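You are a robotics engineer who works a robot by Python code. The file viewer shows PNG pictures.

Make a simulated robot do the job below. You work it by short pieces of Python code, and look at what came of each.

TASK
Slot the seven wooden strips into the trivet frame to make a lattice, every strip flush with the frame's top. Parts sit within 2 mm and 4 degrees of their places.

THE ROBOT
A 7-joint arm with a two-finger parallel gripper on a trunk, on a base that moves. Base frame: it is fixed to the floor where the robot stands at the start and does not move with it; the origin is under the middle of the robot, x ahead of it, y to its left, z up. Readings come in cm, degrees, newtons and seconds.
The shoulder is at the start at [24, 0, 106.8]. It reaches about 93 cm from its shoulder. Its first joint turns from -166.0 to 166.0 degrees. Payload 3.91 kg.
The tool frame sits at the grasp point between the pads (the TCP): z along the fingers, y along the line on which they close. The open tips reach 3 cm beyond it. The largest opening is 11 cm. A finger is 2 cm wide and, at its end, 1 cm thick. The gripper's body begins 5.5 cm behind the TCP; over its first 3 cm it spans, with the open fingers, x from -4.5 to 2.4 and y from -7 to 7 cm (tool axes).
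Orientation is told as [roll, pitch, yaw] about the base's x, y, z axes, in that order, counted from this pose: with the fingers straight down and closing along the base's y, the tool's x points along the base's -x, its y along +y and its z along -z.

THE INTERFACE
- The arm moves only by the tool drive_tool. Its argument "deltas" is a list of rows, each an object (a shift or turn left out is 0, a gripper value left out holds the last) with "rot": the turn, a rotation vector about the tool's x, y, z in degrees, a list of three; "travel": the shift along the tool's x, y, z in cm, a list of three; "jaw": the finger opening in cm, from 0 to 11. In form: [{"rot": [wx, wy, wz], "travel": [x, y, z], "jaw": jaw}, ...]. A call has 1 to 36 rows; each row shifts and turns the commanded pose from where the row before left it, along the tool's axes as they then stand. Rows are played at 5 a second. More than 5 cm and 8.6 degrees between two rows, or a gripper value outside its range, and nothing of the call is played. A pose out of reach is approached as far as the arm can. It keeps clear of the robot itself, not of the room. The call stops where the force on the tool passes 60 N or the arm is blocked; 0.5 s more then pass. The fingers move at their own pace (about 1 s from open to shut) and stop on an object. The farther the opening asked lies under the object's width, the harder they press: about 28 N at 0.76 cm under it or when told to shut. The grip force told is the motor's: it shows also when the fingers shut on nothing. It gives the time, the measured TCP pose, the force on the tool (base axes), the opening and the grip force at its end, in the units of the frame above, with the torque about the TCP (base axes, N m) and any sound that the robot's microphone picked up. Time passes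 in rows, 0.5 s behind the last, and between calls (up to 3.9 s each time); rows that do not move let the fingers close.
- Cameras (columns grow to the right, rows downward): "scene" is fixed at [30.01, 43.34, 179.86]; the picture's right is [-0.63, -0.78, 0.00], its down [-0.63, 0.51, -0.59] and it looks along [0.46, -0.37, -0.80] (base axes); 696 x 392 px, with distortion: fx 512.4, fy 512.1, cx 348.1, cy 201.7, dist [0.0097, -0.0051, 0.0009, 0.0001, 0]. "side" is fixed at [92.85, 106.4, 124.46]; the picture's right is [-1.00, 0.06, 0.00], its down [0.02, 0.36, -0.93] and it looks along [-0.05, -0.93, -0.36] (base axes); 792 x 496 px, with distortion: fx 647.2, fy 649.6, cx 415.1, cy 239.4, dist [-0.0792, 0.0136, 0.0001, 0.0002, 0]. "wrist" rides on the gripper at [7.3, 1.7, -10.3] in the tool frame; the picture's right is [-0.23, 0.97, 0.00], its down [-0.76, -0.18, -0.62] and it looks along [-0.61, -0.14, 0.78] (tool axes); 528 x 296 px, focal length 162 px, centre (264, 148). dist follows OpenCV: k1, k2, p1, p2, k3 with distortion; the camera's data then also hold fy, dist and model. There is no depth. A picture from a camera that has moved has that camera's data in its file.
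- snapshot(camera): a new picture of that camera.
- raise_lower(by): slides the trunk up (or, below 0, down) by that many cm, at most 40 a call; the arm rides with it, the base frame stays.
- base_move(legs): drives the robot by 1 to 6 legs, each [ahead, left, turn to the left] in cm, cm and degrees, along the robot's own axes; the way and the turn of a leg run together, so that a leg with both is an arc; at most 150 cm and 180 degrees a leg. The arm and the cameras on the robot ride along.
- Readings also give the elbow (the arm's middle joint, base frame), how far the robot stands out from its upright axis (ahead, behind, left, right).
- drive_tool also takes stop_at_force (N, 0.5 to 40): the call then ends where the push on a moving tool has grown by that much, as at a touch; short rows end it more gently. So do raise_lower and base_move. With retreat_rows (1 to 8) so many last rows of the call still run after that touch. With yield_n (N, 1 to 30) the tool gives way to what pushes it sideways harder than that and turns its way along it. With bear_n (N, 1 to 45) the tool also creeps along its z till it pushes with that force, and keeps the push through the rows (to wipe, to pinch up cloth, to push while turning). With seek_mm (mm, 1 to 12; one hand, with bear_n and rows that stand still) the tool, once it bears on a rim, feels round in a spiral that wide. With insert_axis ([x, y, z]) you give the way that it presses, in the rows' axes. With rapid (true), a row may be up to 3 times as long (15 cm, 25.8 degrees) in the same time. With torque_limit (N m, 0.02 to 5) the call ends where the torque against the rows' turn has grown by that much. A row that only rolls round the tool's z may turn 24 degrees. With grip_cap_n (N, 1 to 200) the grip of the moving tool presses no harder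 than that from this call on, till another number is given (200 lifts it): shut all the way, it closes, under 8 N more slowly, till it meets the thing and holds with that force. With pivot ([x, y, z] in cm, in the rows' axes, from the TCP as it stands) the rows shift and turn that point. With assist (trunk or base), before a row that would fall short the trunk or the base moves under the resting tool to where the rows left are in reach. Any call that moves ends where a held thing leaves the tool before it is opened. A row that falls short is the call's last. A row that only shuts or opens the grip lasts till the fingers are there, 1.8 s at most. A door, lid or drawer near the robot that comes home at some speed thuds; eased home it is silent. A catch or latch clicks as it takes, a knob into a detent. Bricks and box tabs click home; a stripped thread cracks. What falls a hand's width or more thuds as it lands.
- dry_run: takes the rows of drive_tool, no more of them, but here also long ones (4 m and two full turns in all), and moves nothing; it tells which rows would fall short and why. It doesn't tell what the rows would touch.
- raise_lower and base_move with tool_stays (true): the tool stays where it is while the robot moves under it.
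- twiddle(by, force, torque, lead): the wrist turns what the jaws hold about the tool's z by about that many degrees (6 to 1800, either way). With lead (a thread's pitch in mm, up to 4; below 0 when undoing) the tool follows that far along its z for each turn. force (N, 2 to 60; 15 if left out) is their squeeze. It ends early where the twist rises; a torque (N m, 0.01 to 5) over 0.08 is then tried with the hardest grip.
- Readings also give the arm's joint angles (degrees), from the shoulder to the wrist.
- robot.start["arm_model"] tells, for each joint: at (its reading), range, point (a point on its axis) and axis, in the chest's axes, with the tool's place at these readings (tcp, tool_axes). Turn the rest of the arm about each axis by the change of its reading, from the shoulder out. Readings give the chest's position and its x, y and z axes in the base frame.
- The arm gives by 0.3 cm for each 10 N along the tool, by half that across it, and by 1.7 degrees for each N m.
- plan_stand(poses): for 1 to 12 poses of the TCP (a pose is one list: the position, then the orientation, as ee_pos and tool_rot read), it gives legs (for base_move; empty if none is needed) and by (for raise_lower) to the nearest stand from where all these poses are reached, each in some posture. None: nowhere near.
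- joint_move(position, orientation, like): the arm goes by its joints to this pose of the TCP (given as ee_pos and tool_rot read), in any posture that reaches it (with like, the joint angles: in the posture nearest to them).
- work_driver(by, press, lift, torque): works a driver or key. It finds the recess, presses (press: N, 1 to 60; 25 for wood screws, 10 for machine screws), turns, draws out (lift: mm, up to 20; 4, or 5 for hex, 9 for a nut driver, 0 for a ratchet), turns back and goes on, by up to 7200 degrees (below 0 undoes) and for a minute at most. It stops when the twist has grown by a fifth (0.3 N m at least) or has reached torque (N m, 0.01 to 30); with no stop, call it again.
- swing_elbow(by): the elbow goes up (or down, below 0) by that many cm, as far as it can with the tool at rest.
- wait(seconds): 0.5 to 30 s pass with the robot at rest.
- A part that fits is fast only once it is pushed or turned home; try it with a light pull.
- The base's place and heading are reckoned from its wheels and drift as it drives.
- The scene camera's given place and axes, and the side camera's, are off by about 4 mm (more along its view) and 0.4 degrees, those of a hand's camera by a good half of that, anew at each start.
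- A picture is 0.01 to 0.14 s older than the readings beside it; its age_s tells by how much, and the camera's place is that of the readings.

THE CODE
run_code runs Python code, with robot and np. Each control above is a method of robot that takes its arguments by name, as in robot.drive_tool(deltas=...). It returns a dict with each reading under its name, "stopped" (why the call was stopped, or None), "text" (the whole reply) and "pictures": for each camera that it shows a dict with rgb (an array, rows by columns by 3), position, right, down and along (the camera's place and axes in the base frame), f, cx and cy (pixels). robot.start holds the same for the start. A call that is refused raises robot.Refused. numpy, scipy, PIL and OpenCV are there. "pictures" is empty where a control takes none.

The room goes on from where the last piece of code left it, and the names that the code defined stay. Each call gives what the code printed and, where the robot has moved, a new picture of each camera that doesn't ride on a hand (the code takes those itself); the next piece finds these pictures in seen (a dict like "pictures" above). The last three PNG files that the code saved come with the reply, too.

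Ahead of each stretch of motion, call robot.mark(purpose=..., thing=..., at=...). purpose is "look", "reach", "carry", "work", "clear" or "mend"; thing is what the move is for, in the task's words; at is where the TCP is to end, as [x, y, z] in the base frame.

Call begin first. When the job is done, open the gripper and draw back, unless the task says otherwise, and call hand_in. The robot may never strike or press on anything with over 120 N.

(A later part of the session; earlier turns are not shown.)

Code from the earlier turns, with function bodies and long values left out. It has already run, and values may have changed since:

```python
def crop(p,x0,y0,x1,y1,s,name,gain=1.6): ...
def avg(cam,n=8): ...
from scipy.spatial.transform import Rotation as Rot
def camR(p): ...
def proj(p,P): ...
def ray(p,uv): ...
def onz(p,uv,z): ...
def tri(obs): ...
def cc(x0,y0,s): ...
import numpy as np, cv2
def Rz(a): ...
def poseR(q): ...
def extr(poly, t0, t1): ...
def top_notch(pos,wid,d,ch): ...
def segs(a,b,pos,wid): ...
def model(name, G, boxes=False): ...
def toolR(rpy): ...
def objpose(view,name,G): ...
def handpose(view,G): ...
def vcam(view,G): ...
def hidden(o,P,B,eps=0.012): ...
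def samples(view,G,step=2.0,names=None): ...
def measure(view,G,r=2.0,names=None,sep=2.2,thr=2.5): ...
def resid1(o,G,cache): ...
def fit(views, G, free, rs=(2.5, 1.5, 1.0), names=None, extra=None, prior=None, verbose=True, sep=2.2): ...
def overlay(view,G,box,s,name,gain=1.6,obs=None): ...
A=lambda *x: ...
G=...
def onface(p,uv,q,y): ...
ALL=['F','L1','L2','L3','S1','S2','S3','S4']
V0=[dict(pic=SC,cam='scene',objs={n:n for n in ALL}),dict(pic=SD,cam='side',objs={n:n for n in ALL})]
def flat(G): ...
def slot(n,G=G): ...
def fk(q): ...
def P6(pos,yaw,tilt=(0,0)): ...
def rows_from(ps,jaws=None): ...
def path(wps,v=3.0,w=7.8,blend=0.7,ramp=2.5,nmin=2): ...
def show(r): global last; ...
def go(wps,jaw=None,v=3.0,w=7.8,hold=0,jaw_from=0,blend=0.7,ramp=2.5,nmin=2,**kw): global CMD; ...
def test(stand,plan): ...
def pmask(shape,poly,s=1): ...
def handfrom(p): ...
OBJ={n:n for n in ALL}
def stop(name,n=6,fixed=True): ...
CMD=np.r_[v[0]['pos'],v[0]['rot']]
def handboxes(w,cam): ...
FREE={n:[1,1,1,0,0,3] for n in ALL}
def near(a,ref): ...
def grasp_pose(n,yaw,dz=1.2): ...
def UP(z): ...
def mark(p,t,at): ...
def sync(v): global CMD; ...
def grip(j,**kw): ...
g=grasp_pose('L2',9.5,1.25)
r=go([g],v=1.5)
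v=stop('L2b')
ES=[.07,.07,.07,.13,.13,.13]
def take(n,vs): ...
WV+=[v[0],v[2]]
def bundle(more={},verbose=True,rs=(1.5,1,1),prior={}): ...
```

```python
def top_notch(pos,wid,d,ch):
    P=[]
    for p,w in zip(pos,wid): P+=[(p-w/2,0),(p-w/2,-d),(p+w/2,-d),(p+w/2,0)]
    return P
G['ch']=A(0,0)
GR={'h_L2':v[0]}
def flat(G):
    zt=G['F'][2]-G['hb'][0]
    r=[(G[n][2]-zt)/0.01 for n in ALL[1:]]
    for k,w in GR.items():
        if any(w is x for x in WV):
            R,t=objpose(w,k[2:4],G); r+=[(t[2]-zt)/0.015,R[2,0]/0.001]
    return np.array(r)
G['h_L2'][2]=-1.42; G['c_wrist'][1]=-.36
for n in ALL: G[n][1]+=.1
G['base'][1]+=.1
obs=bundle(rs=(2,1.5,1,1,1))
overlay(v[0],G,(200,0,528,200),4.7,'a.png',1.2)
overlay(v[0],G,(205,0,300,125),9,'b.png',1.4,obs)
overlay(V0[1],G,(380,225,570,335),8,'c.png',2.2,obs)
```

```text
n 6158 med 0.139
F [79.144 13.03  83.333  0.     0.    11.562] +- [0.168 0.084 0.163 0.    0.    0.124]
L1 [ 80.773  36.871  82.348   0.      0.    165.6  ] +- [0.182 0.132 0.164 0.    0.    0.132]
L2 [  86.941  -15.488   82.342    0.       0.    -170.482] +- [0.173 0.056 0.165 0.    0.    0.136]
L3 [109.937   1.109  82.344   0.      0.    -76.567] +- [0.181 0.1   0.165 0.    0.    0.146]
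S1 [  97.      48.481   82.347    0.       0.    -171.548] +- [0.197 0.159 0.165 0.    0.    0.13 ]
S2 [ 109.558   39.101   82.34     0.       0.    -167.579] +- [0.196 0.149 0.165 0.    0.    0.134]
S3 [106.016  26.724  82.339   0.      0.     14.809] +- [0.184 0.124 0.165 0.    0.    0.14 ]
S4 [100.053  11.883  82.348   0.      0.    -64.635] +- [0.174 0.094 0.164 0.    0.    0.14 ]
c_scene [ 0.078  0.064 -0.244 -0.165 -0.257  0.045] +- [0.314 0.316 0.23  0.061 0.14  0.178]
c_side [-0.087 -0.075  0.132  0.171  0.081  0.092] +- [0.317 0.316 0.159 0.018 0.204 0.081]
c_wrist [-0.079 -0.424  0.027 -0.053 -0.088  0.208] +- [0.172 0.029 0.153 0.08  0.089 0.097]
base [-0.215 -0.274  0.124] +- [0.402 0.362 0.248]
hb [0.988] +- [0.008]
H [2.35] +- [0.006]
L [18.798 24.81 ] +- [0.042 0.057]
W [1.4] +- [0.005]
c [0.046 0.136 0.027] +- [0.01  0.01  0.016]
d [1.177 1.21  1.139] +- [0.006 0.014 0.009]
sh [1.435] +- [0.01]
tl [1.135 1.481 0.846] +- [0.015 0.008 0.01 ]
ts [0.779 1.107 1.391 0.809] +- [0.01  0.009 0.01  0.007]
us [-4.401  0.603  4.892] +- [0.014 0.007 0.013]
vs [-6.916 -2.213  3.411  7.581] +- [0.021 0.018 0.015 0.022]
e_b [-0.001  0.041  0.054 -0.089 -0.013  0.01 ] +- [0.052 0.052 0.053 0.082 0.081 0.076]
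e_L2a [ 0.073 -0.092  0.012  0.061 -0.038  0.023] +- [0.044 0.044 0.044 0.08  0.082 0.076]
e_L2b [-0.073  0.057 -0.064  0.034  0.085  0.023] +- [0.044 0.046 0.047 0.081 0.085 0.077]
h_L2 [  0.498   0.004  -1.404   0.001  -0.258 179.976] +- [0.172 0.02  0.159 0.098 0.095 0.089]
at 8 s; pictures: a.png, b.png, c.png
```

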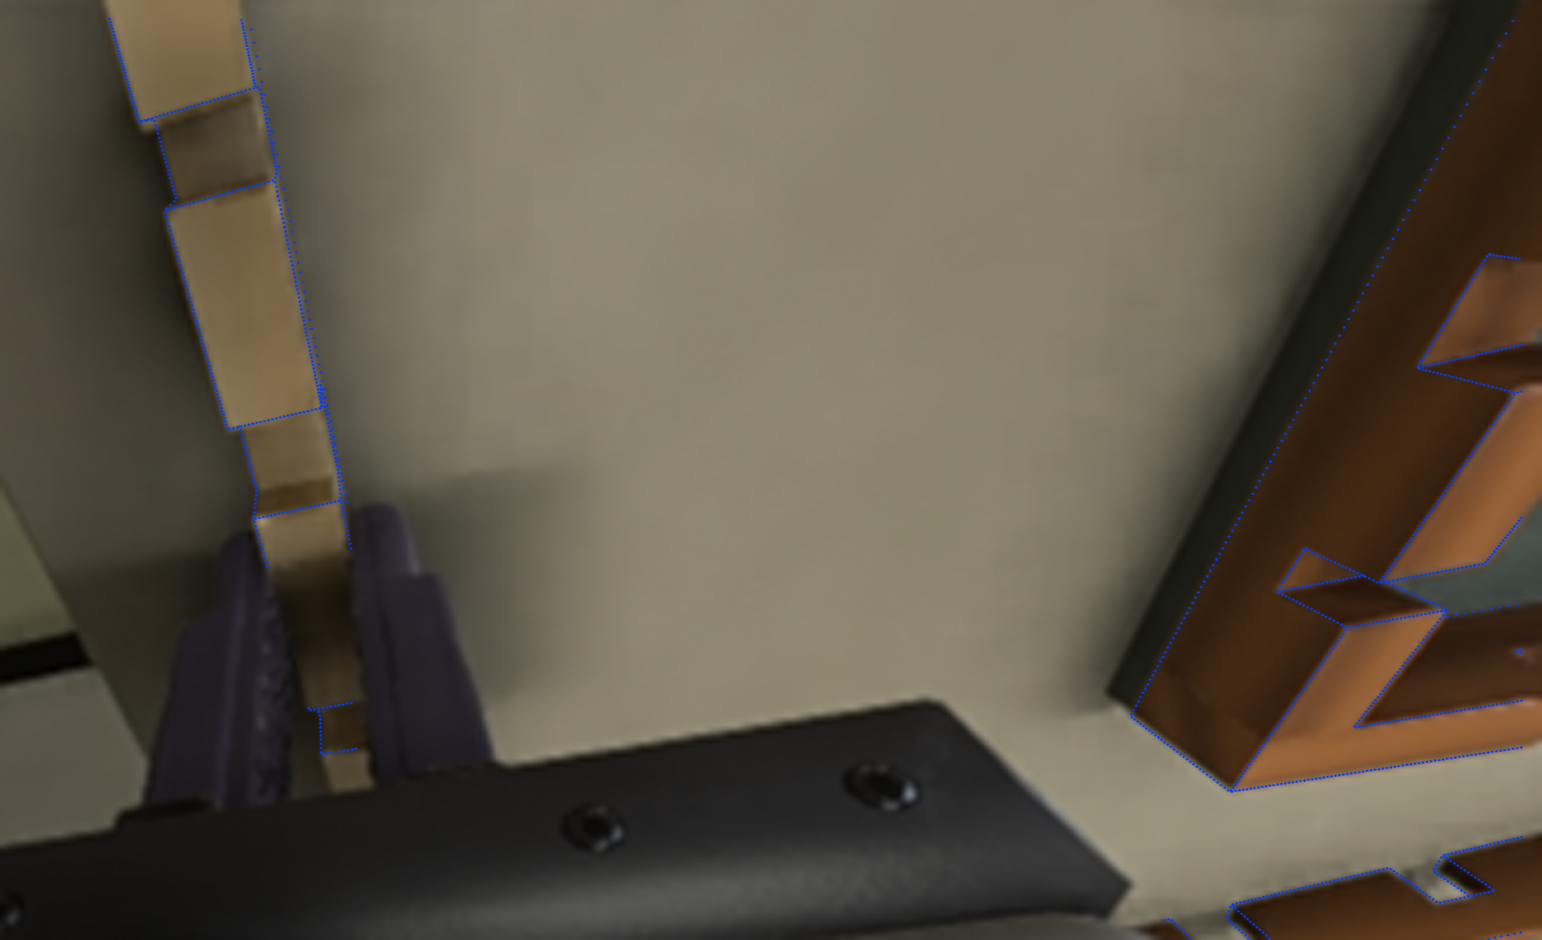

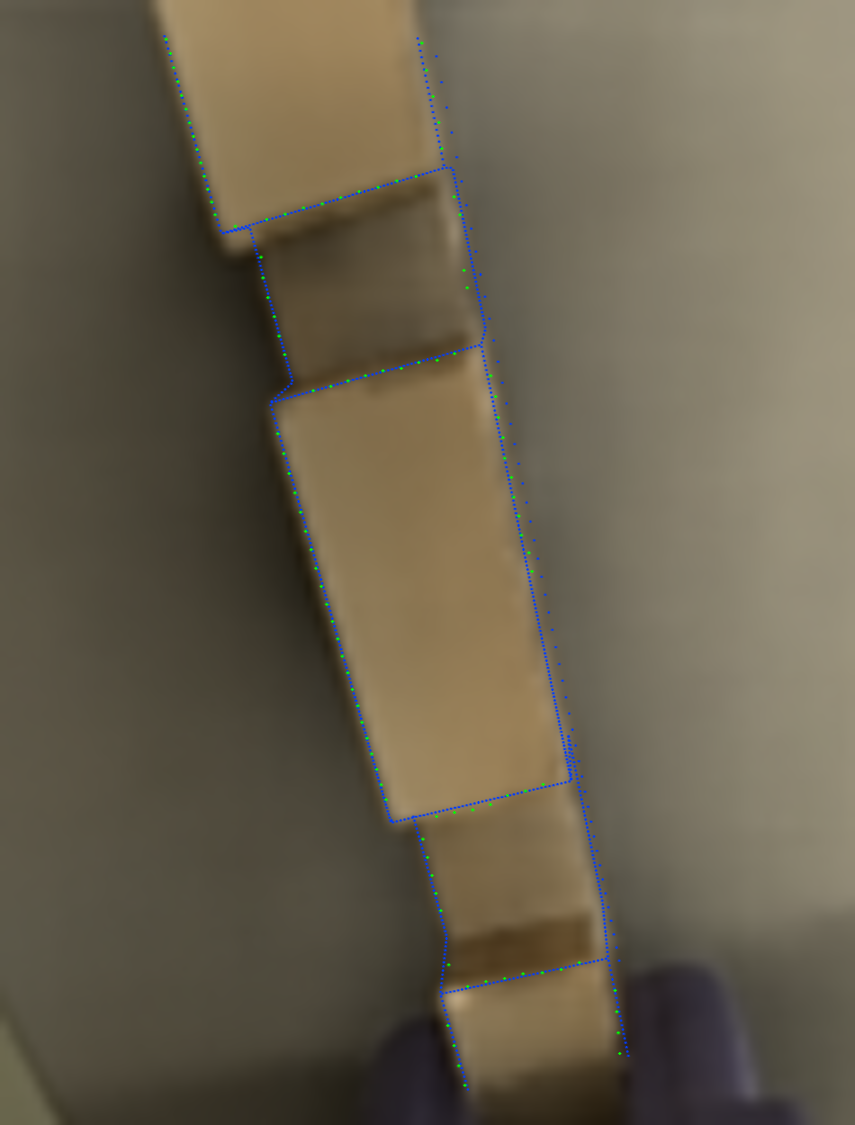

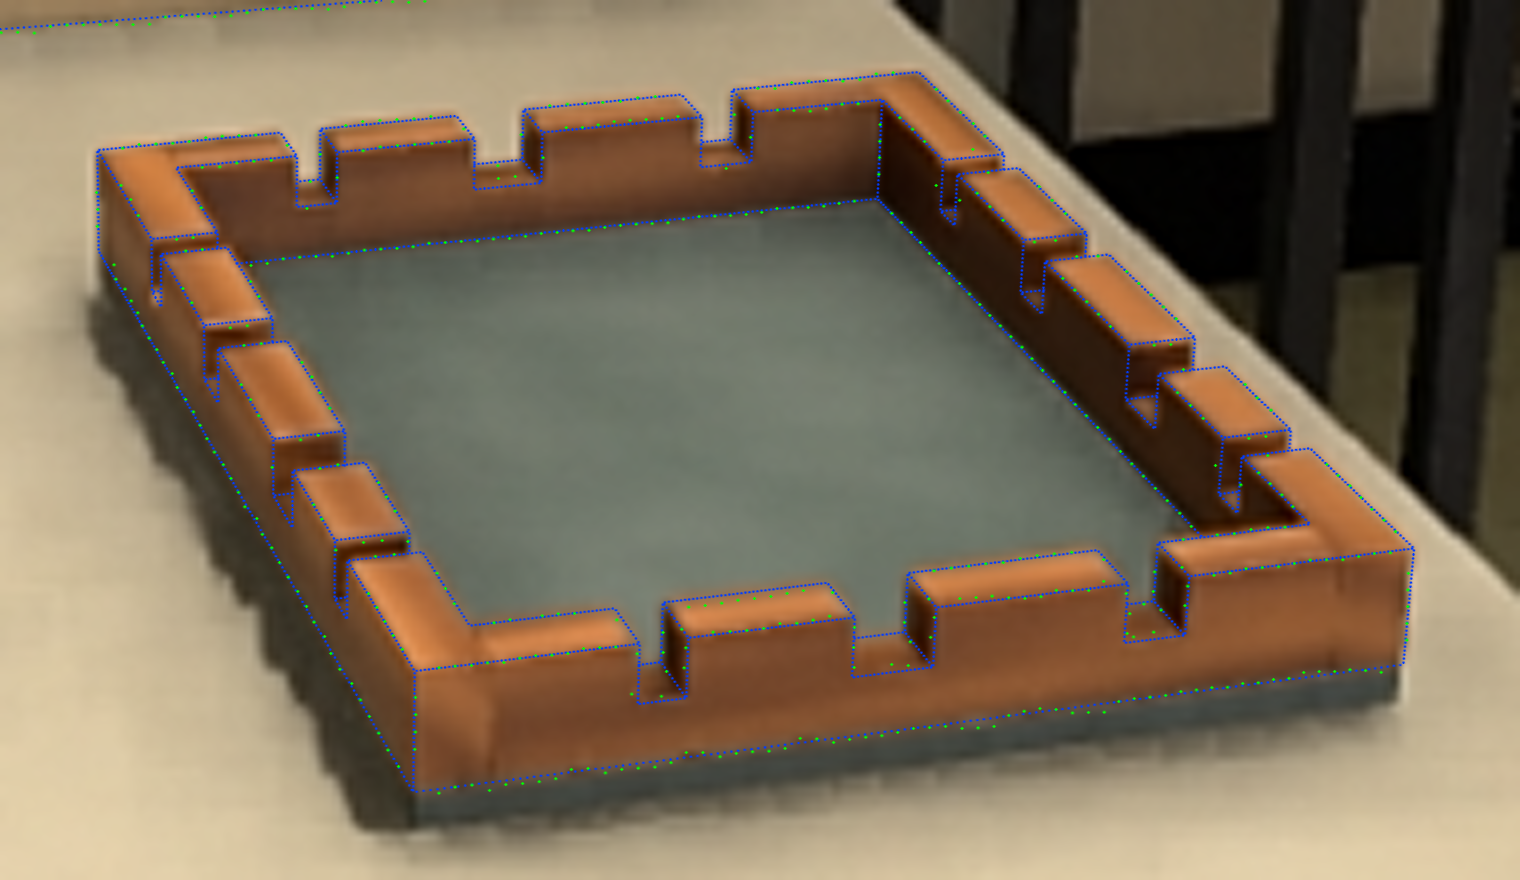

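```python
CHM=.035
_model0=model
def model(name,G,boxes=False):
    M=_model0(name,G,boxes)
    if boxes or name[0]=='S': return M
    # cross edges at the slot mouths sit on the middle of the small bevel
    M=M.copy(); top=(np.abs(M[:,:,2])<1e-9).all(1)
    sets=[(0,G['vs'],G['ts']+G['c'][1])] if name[0]=='L' else [(0,G['us'],G['tl']+G['c'][0]),(1,G['vs'],G['ts']+G['c'][0])]
    for ax,pos,wid in sets:
        for p,w in zip(pos,wid):
            for s in(-1,1):
                m=top&(np.abs(M[:,:,ax]-(p+s*w/2))<1e-9).all(1); M[m,:,ax]+=s*CHM; M[m,:,2]-=CHM
    return M
G['tl']=A(1.1,1.4,.8); G['ts']=A(.8,1.1,1.4,.8); G['L']=A(18.8,24.8); G['W']=A(1.4); G['c']=A(.06,.06,.06)
for k in('tl','ts','L','W'): FREE.pop(k,None)
obs=bundle(rs=(1.5,1,1))
def place_pose(n,yaw,dz=0):
    R,t=slot(n); h=G[OBJ[n]]; Rh=R@poseR(h).T; p=np.r_[t-Rh@h[:3],Rot.from_matrix(Rh).as_euler('xyz',degrees=True)]
    p[5]+=360*np.round((yaw-p[5])/360); return p+UP(dz)
sync(v[0]); p=place_pose('L2',-78.6); print(p)
mark('carry','thick long wooden strip',p)
r=go([CMD+UP(7),p+UP(6.5),p+UP(2.9)])
v=stop('L2c')
overlay(v[0],G,(60,0,528,200),3.3,'a.png',1.2)
overlay(v[2],G,(380,205,570,335),8,'b.png',2.2)
overlay(v[1],G,(230,180,390,335),7,'c.png',1.9)
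```

```text
n 5894 med 0.131
F [79.158 13.049 83.353  0.     0.    11.544] +- [0.168 0.053 0.151 0.    0.    0.124]
L1 [ 80.801  36.893  82.366   0.      0.    165.569] +- [0.182 0.056 0.152 0.    0.    0.131]
L2 [  86.916  -15.483   82.358    0.       0.    -170.511] +- [0.174 0.057 0.152 0.    0.    0.135]
L3 [109.965   1.064  82.36    0.      0.    -76.584] +- [0.169 0.096 0.152 0.    0.    0.145]
S1 [  97.04    48.487   82.361    0.       0.    -171.572] +- [0.193 0.07  0.152 0.    0.    0.129]
S2 [ 109.597   39.104   82.357    0.       0.    -167.609] +- [0.184 0.088 0.152 0.    0.    0.133]
S3 [106.044  26.724  82.356   0.      0.     14.784] +- [0.175 0.081 0.152 0.    0.    0.139]
S4 [100.081  11.873  82.365   0.      0.    -64.655] +- [0.168 0.073 0.152 0.    0.    0.14 ]
c_scene [ 0.054  0.047 -0.271 -0.189 -0.234  0.024] +- [0.306 0.309 0.177 0.064 0.138 0.178]
c_side [-0.064 -0.058  0.18   0.184  0.091  0.087] +- [0.309 0.308 0.155 0.016 0.204 0.081]
c_wrist [-0.096 -0.374  0.034 -0.017 -0.03   0.166] +- [0.171 0.03  0.151 0.08  0.089 0.096]
base [-0.236 -0.259  0.108] +- [0.4   0.299 0.247]
hb [0.992] +- [0.009]
H [2.356] +- [0.003]
c [0.113 0.061 0.079] +- [0.01  0.017 0.013]
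d [1.183 1.22  1.142] +- [0.005 0.016 0.009]
sh [1.432] +- [0.01]
us [-4.396  0.608  4.915] +- [0.011 0.007 0.008]
vs [-6.895 -2.205  3.375  7.585] +- [0.018 0.024 0.017 0.018]
e_b [-0.001  0.047  0.029 -0.05   0.     0.031] +- [0.046 0.052 0.049 0.082 0.08  0.076]
e_L2a [ 0.084 -0.079  0.005  0.064 -0.057  0.021] +- [0.043 0.045 0.044 0.08  0.082 0.077]
e_L2b [-0.083  0.032 -0.032 -0.004  0.075  0.006] +- [0.043 0.047 0.045 0.082 0.085 0.077]
h_L2 [  0.57    0.003  -1.425  -0.007  -0.259 179.993] +- [0.173 0.02  0.153 0.095 0.095 0.089]
[ 79.635  13.735  84.776  -0.007  -0.259 -78.449]
cmd [ 79.635  13.735  87.676  -0.007  -0.259 -78.449] rows 18 stopped: None
t: 12.0 | ee_pos: [79.53, 13.64, 87.51] | tool_rot: [-0.1, -0.2, -78.4] | force: [-0.1, -0.1, -0.8] | moment: [-0.01, 0.0, 0.0] | width: 1.31 | gripper_force: 28.0 | joint angles: [75.8, 101.2, -92.6, 134.4, 96.1, -80.6, 136.3] | elbow: [57.71, -14.24, 113.92] | joints allow a turn about the tool's z of: [30.0, -300.0] | robot x, y, heading: [21.88, 19.46, -0.3] | chest position: [35.7, 19.12, 106.86]
hand [79.722 13.815 87.639] [ -0.122  -0.278 -78.624] minus cmd [ 0.086  0.08  -0.037 -0.115 -0.019 -0.175]
at 12 s; pictures: scene, side, a.png, b.png, c.png
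```

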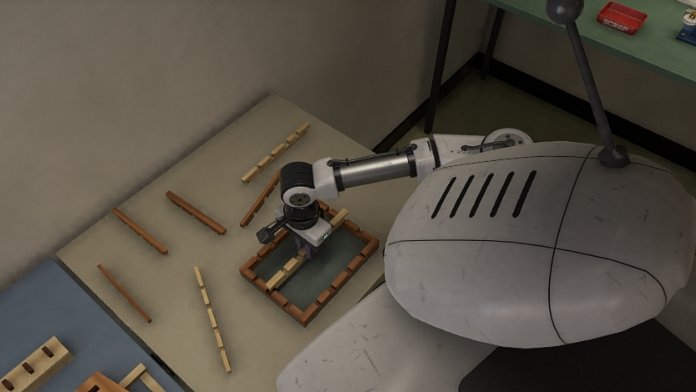

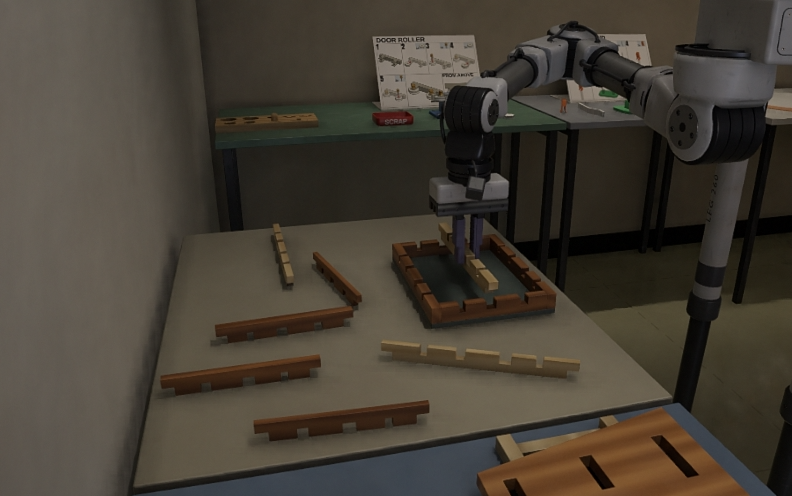

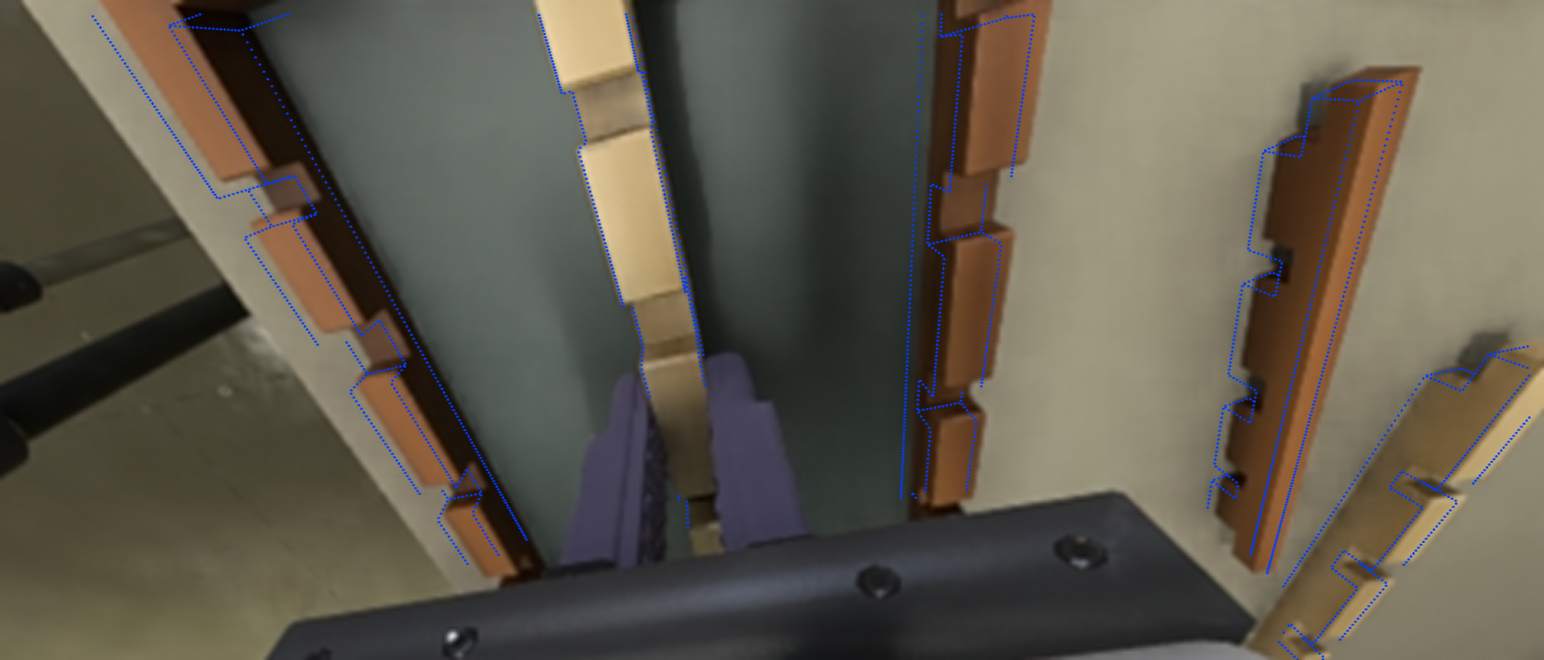

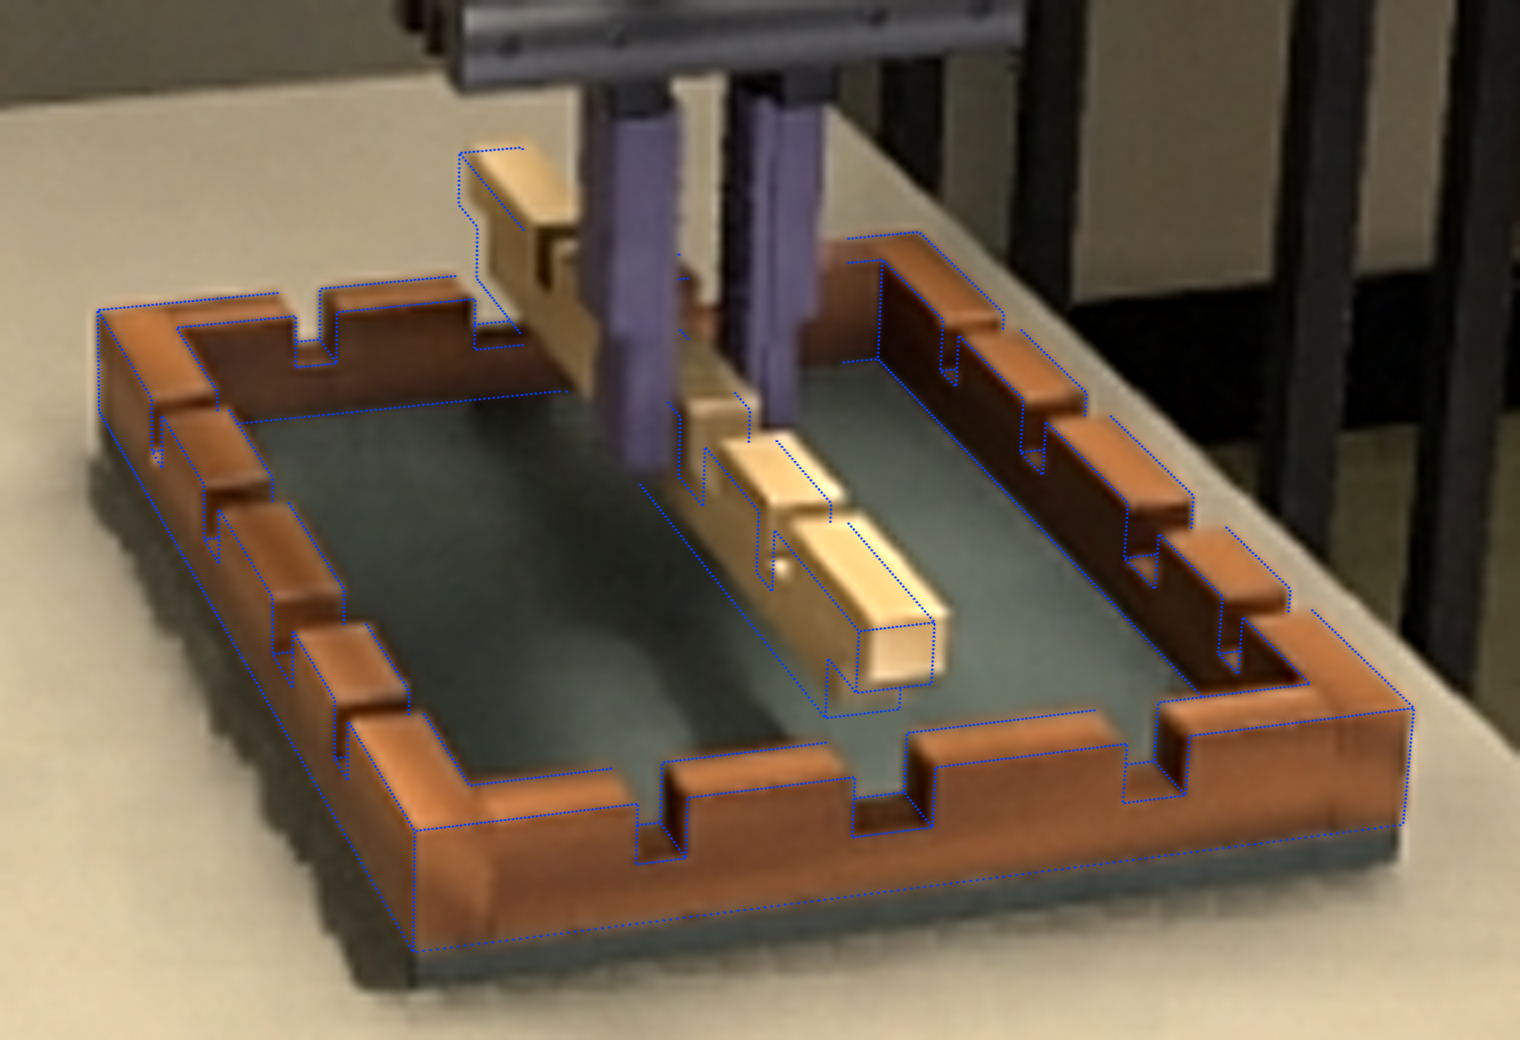

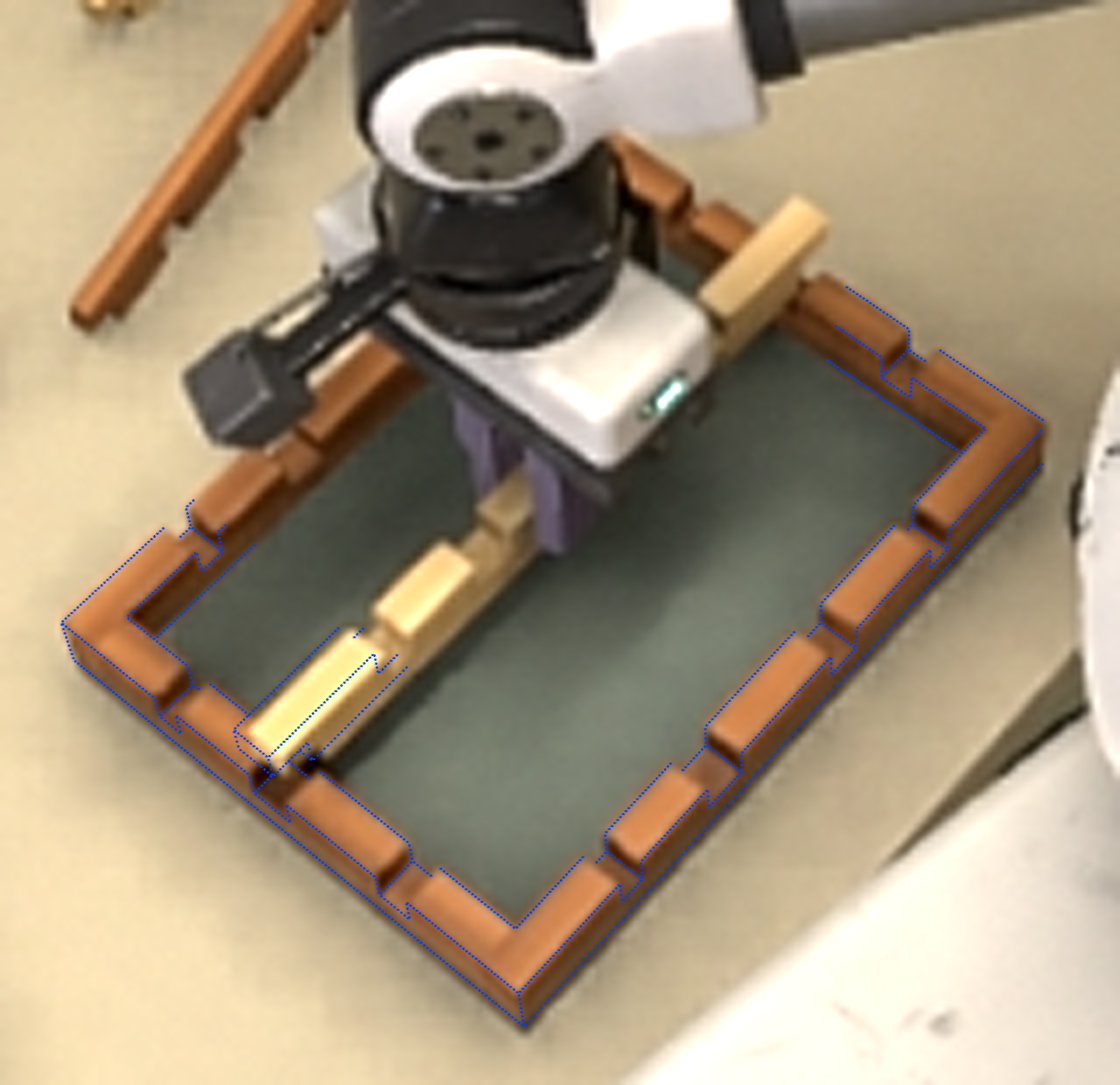

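```python
def handboxes(w,cam):
    B=[[-1.2,w/2-.1,-3.15,1.2,w/2+1.25,0],[-1.2,-w/2-1.25,-3.15,1.2,-w/2+.1,0],[-1.3,w/2-.1,-1,1.3,w/2+1.8,6],[-1.3,-w/2-1.8,-1,1.3,-w/2+.1,6]]
    if cam!='wrist': B+=[[-2.8,-7.3,5.1,2.8,7.3,11],[0,-3,5.1,5,3,12],[-4.8,-4.8,10,4.8,4.8,27],[-10.5,-.5,9,0,4.2,15]]
    return np.array(B)
ST=[n for n in ALL if n!='L2']
fit([v[0]],G,{'e_L2c':[1,1,1,.5,.5,1]},rs=(6,4,3,2,1),names=ST)
import copy
def relerr(w,n,G):
    R,t=objpose(w,n,G); Rs,ts=slot(n,G); return np.r_[(t-ts)@Rs,Rot.from_matrix(Rs.T@R).as_euler('xyz',degrees=True)]
print(relerr(v[0],'L2',G))
G['h_L2c']=G['h_L2'].copy(); OBJ['L2']='h_L2c'
for w in v: w['objs']=dict(OBJ)
WV+=v
obs=bundle({'e_L2c':[.1,.1,.1,.15,.15,.15]},rs=(2,1.5,1,1))
print(relerr(v[0],'L2',G))
def pics(v):
    overlay(v[0],G,(60,0,460,180),3.8,'a.png',1.2)
    overlay(v[2],G,(380,205,570,335),7,'b.png',2.0)
    overlay(v[1],G,(230,180,390,335),6,'c.png',1.7)
pics(v)
```

```text
n 872 med 0.143
e_L2c [-0.27  -0.305  0.016  0.065 -0.105  0.115] +- [0.005 0.007 0.004 0.032 0.017 0.016]
[-0.183  0.226  2.879 -0.    -0.024 -0.06 ]
n 9031 med 0.129
F [79.404 13.089 83.355  0.     0.    11.515] +- [0.075 0.043 0.145 0.    0.    0.093]
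L1 [ 81.051  36.931  82.365   0.      0.    165.55 ] +- [0.093 0.045 0.145 0.    0.    0.1  ]
L2 [  87.143  -15.449   82.359    0.       0.    -170.518] +- [0.083 0.044 0.145 0.    0.    0.11 ]
L3 [110.204   1.105  82.362   0.      0.    -76.575] +- [0.075 0.065 0.145 0.    0.    0.106]
S1 [  97.293   48.521   82.36     0.       0.    -171.581] +- [0.105 0.052 0.145 0.    0.    0.099]
S2 [ 109.845   39.135   82.355    0.       0.    -167.608] +- [0.095 0.063 0.145 0.    0.    0.102]
S3 [106.291  26.758  82.355   0.      0.     14.781] +- [0.084 0.059 0.145 0.    0.    0.107]
S4 [100.324  11.908  82.364   0.      0.    -64.659] +- [0.076 0.053 0.145 0.    0.    0.1  ]
c_scene [ 0.065  0.054 -0.277 -0.19  -0.238  0.036] +- [0.305 0.307 0.162 0.05  0.134 0.176]
c_side [-0.065 -0.063  0.169  0.179  0.089  0.091] +- [0.308 0.306 0.148 0.014 0.203 0.08 ]
c_wrist [ 0.145 -0.38   0.038 -0.037 -0.056  0.174] +- [0.076 0.023 0.144 0.07  0.07  0.072]
base [ 0.013 -0.221  0.089] +- [0.37  0.295 0.235]
hb [0.995] +- [0.008]
H [2.351] +- [0.003]
c [0.104 0.056 0.08 ] +- [0.008 0.015 0.011]
d [1.18  1.222 1.142] +- [0.005 0.012 0.007]
sh [1.43] +- [0.008]
us [-4.399  0.607  4.911] +- [0.009 0.007 0.007]
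vs [-6.898 -2.232  3.374  7.565] +- [0.015 0.016 0.011 0.012]
e_b [ 0.013  0.078  0.026 -0.053  0.008  0.006] +- [0.045 0.047 0.047 0.075 0.074 0.068]
e_L2a [ 0.09  -0.084  0.003  0.06  -0.052 -0.005] +- [0.041 0.043 0.041 0.074 0.077 0.069]
e_L2b [-0.081  0.023 -0.033 -0.007  0.076 -0.02 ] +- [0.041 0.045 0.042 0.077 0.08  0.069]
e_L2c [-0.065 -0.037  0.015  0.022 -0.07   0.088] +- [0.067 0.08  0.042 0.076 0.069 0.068]
h_L2 [  0.789   0.002  -1.426  -0.011  -0.258 180.004] +- [0.078 0.015 0.146 0.095 0.091 0.077]
h_L2c [  0.802  -0.     -1.415  -0.019  -0.33  179.98 ] +- [0.08  0.015 0.145 0.094 0.119 0.074]
[-0.184  0.224  2.888  0.029 -0.06  -0.072]
at 12 s; pictures: a.png, b.png, c.png
```

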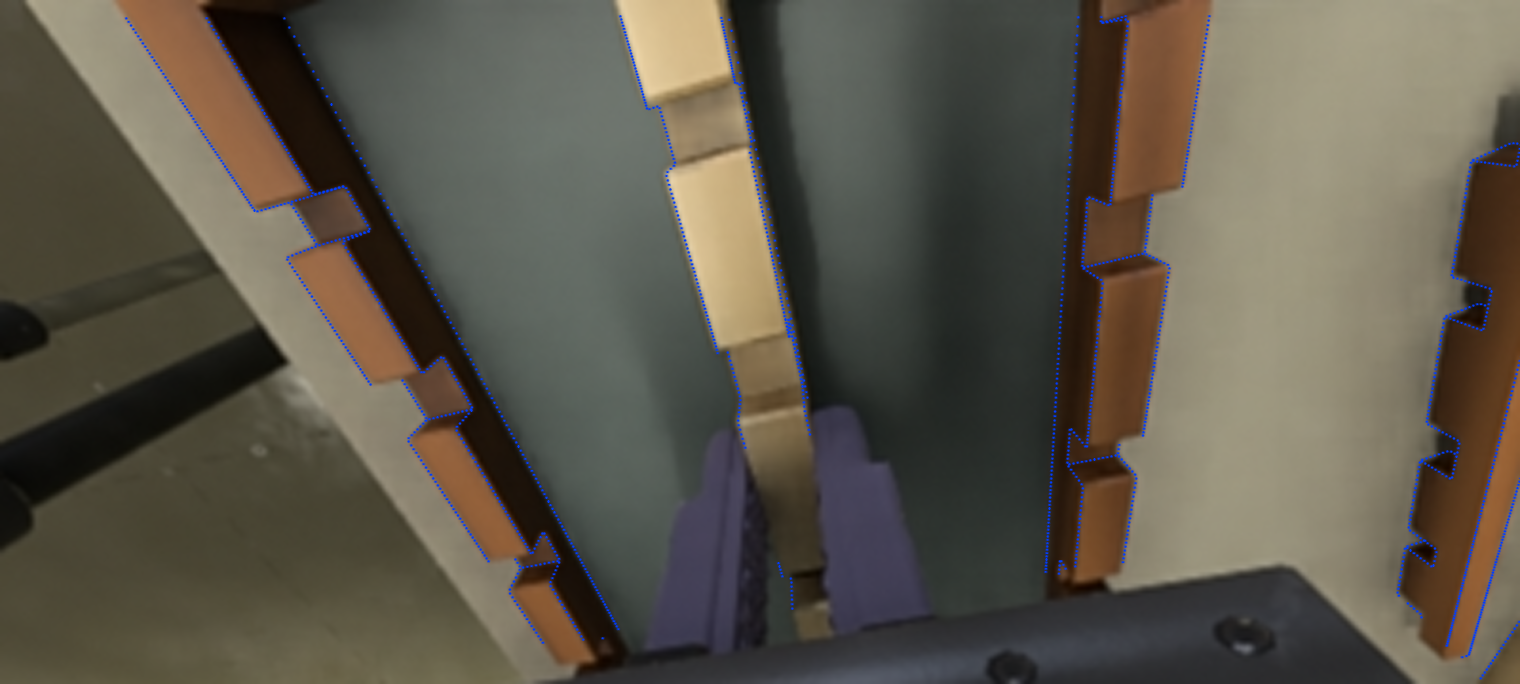

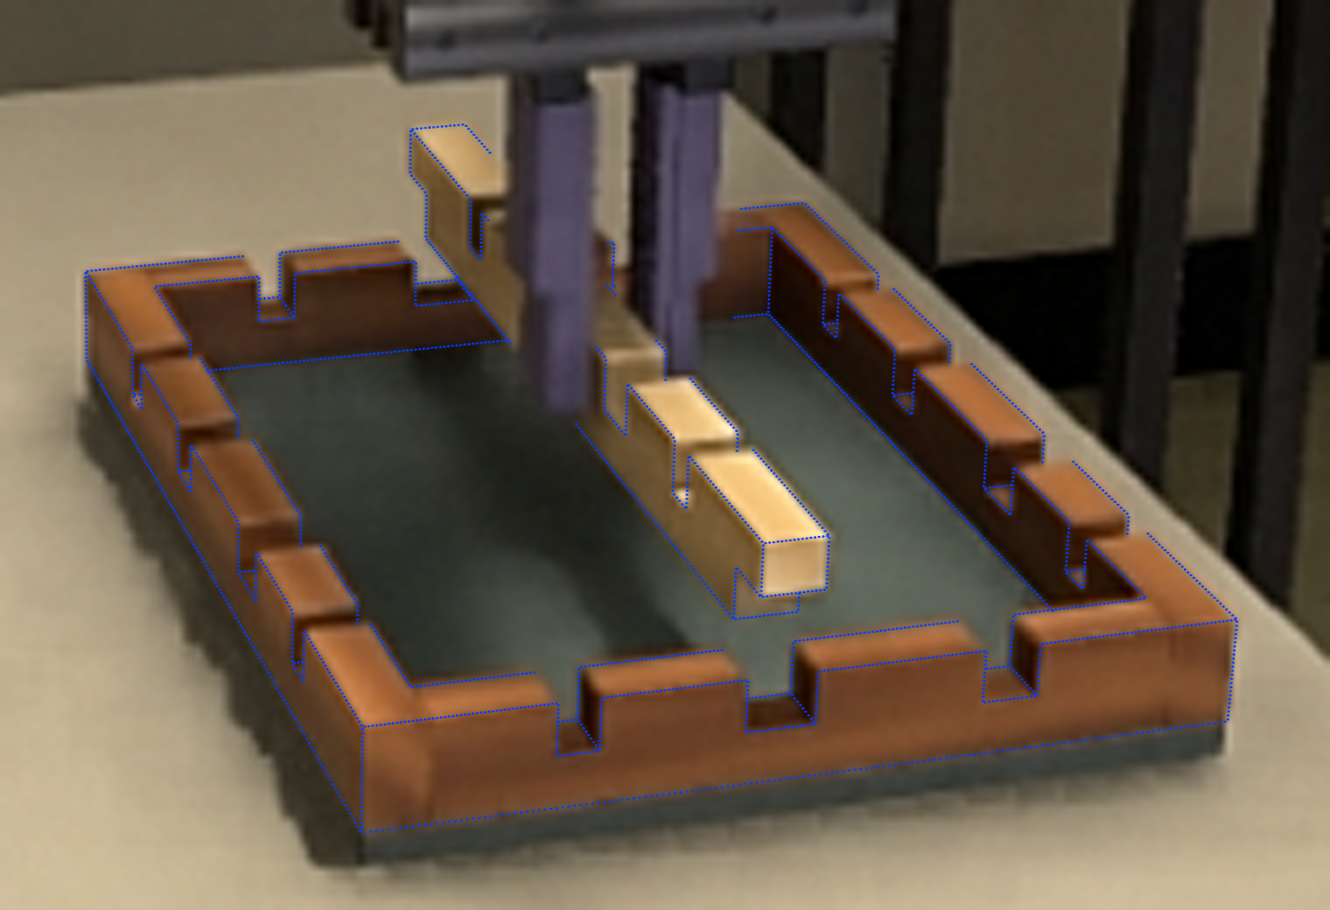

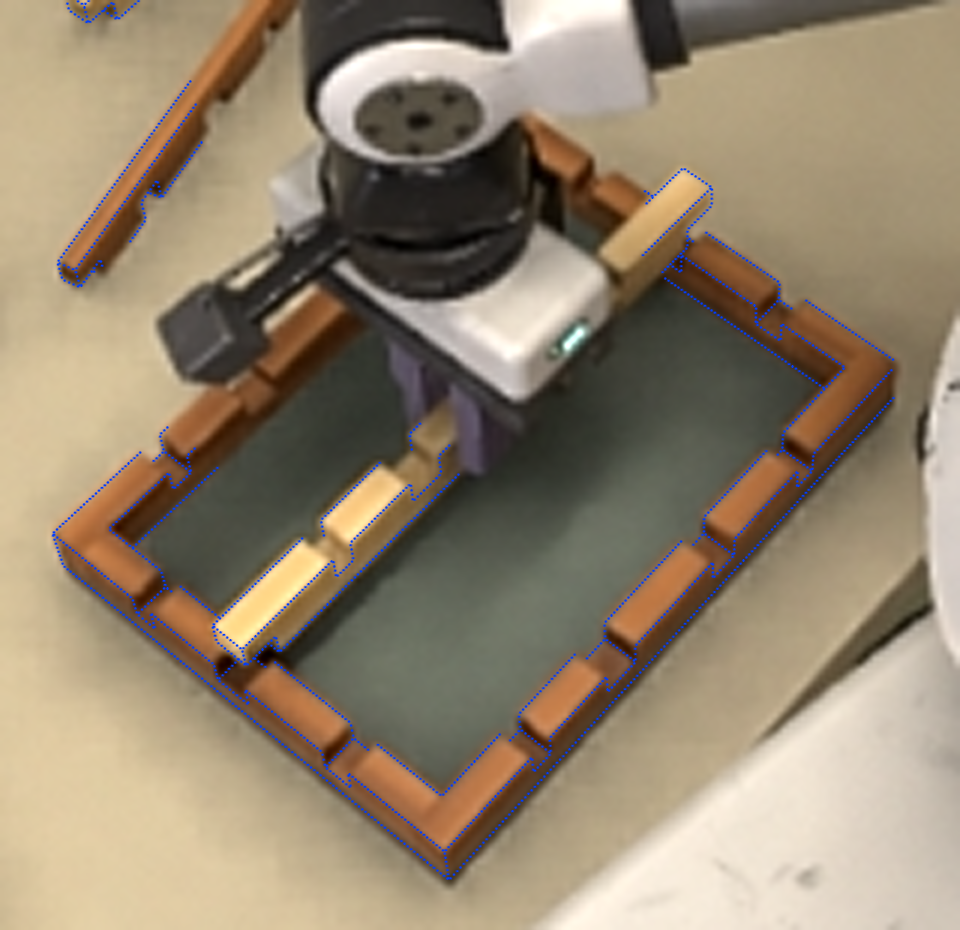

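```python
def sync(w):
    global CMD
    Rt,tt=handpose(w,G); y=CMD[5]; CMD=np.r_[tt,Rot.from_matrix(Rt).as_euler('xyz',degrees=True)]; CMD[5]+=360*np.round((y-CMD[5])/360)
def locate(name,n,newh=False):
    vs=stop(name); c0=CMD.copy()
    fit([vs[0]],G,{'e_'+name:[.5,.5,.5,.3,.3,.5]},rs=(4,3,2,1),names=[m for m in ALL if m!=n],verbose=False)
    if n and OBJ[n].startswith('h_'):
        print('wrist only, old grip',relerr(vs[0],n,G))
        k='h_'+name; G[k]=G[OBJ[n]].copy(); OBJ[n]=k
        for w in vs: w['objs']=dict(OBJ)
        fit(vs,G,{'e_'+name:[.3,.3,.3,.3,.3,.3],k:[.05,.02,.05,.1,.5,.1]},rs=(1.5,1,1),sep=1.8)
        print('all views',relerr(vs[0],n,G))
    sync(vs[0]); print('seen minus cmd',CMD-c0); return vs
sync(v[0]); p=place_pose('L2',-78.6)
r=go([p+UP(2.5)],v=1,ramp=1)
v=locate('L2d','L2')
```

```text
cmd [ 79.838  14.004  87.266  -0.019  -0.33  -78.465] rows 2 stopped: None
t: 12.8 | ee_pos: [79.85, 14.05, 87.04] | tool_rot: [-0.1, -0.3, -78.4] | force: [-0.3, -0.4, 0.0] | moment: [0.02, 0.03, -0.03] | width: 1.31 | gripper_force: 27.5 | joint angles: [75.0, 100.8, -93.3, 134.2, 95.3, -80.4, 136.7] | elbow: [57.94, -14.26, 113.19] | joints allow a turn about the tool's z of: [30.0, -310.0] | robot x, y, heading: [21.88, 19.46, -0.3] | chest position: [35.7, 19.11, 106.86]
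hand [79.774 13.88  87.223] [ -0.071  -0.318 -78.608] minus cmd [-0.064 -0.124 -0.043 -0.051  0.012 -0.144]
wrist only, old grip [ 0.002 -0.026  2.407  0.018 -0.002 -0.062]
n 3123 med 0.12
e_L2d [ 0.089  0.131 -0.052  0.005 -0.038  0.085] +- [0.004 0.005 0.004 0.03  0.016 0.013]
h_L2d [  0.798   0.003  -1.408  -0.035  -0.321 180.001] +- [0.018 0.006 0.015 0.094 0.097 0.046]
all views [ 0.006 -0.028  2.412 -0.002  0.    -0.037]
seen minus cmd [ 0.025  0.007 -0.095 -0.013  0.009 -0.058]
at 13 s; pictures: scene, side
```

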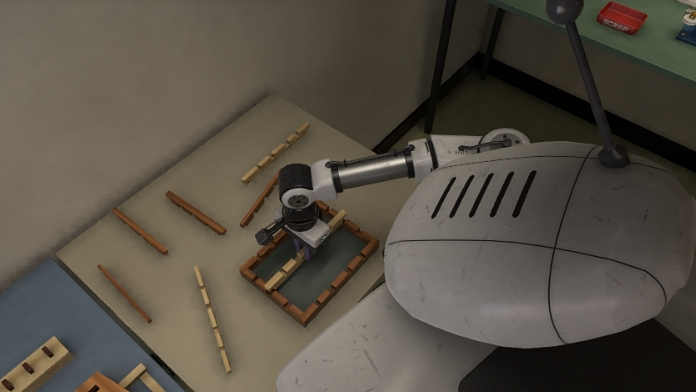

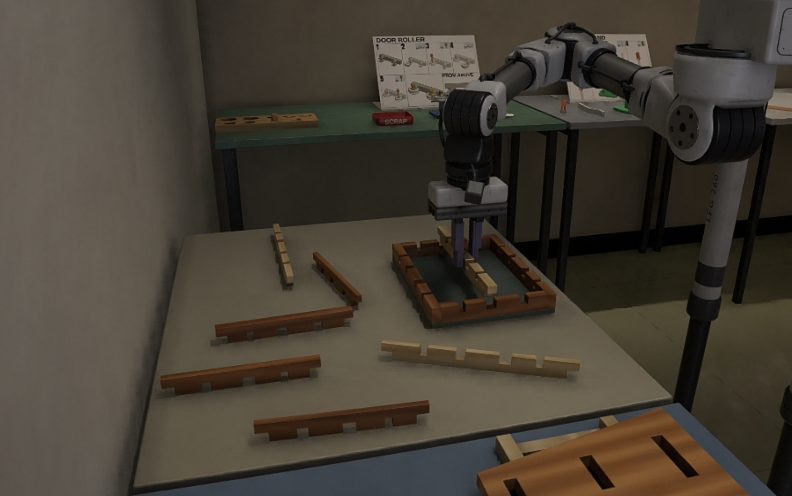

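```python
p=place_pose('L2',-78.6)
r=go([p+UP(1.8),p+UP(-0.2)],v=.3,ramp=1,stop_at_force=4)
v=locate('L2e','L2'); pics(v)
```

```text
cmd [ 79.837  13.999  84.559  -0.035  -0.321 -78.486] rows 10 stopped: None
t: 15.0 | ee_pos: [79.7, 13.9, 84.7] | tool_rot: [-0.3, -0.3, -78.3] | force: [1.1, -1.4, 2.1] | moment: [0.19, 0.0, -0.08] | width: 1.31 | gripper_force: 27.7 | joint angles: [74.3, 98.9, -96.9, 134.0, 91.7, -79.2, 137.1] | elbow: [58.7, -14.21, 112.18] | joints allow a turn about the tool's z of: [30.0, -310.0] | robot x, y, heading: [21.88, 19.46, -0.3] | chest position: [35.68, 19.11, 106.87]
hand [79.721 13.886 84.783] [ -0.292  -0.346 -78.348] minus cmd [-0.116 -0.113  0.224 -0.257 -0.025  0.138]
wrist only, old grip [-0.01   0.011  0.03   0.23  -0.017  0.19 ]
n 3157 med 0.116
e_L2e [ 0.111  0.101  0.006  0.046 -0.018  0.054] +- [0.003 0.004 0.003 0.025 0.014 0.012]
h_L2e [  0.796   0.002  -1.421  -0.037  -0.267 179.904] +- [0.018 0.007 0.02  0.097 0.124 0.051]
all views [-0.008  0.011  0.017  0.227  0.038  0.093]
seen minus cmd [-0.005 -0.012  0.23  -0.23   0.017  0.191]
at 15 s; pictures: scene, side, a.png, b.png, c.png
```

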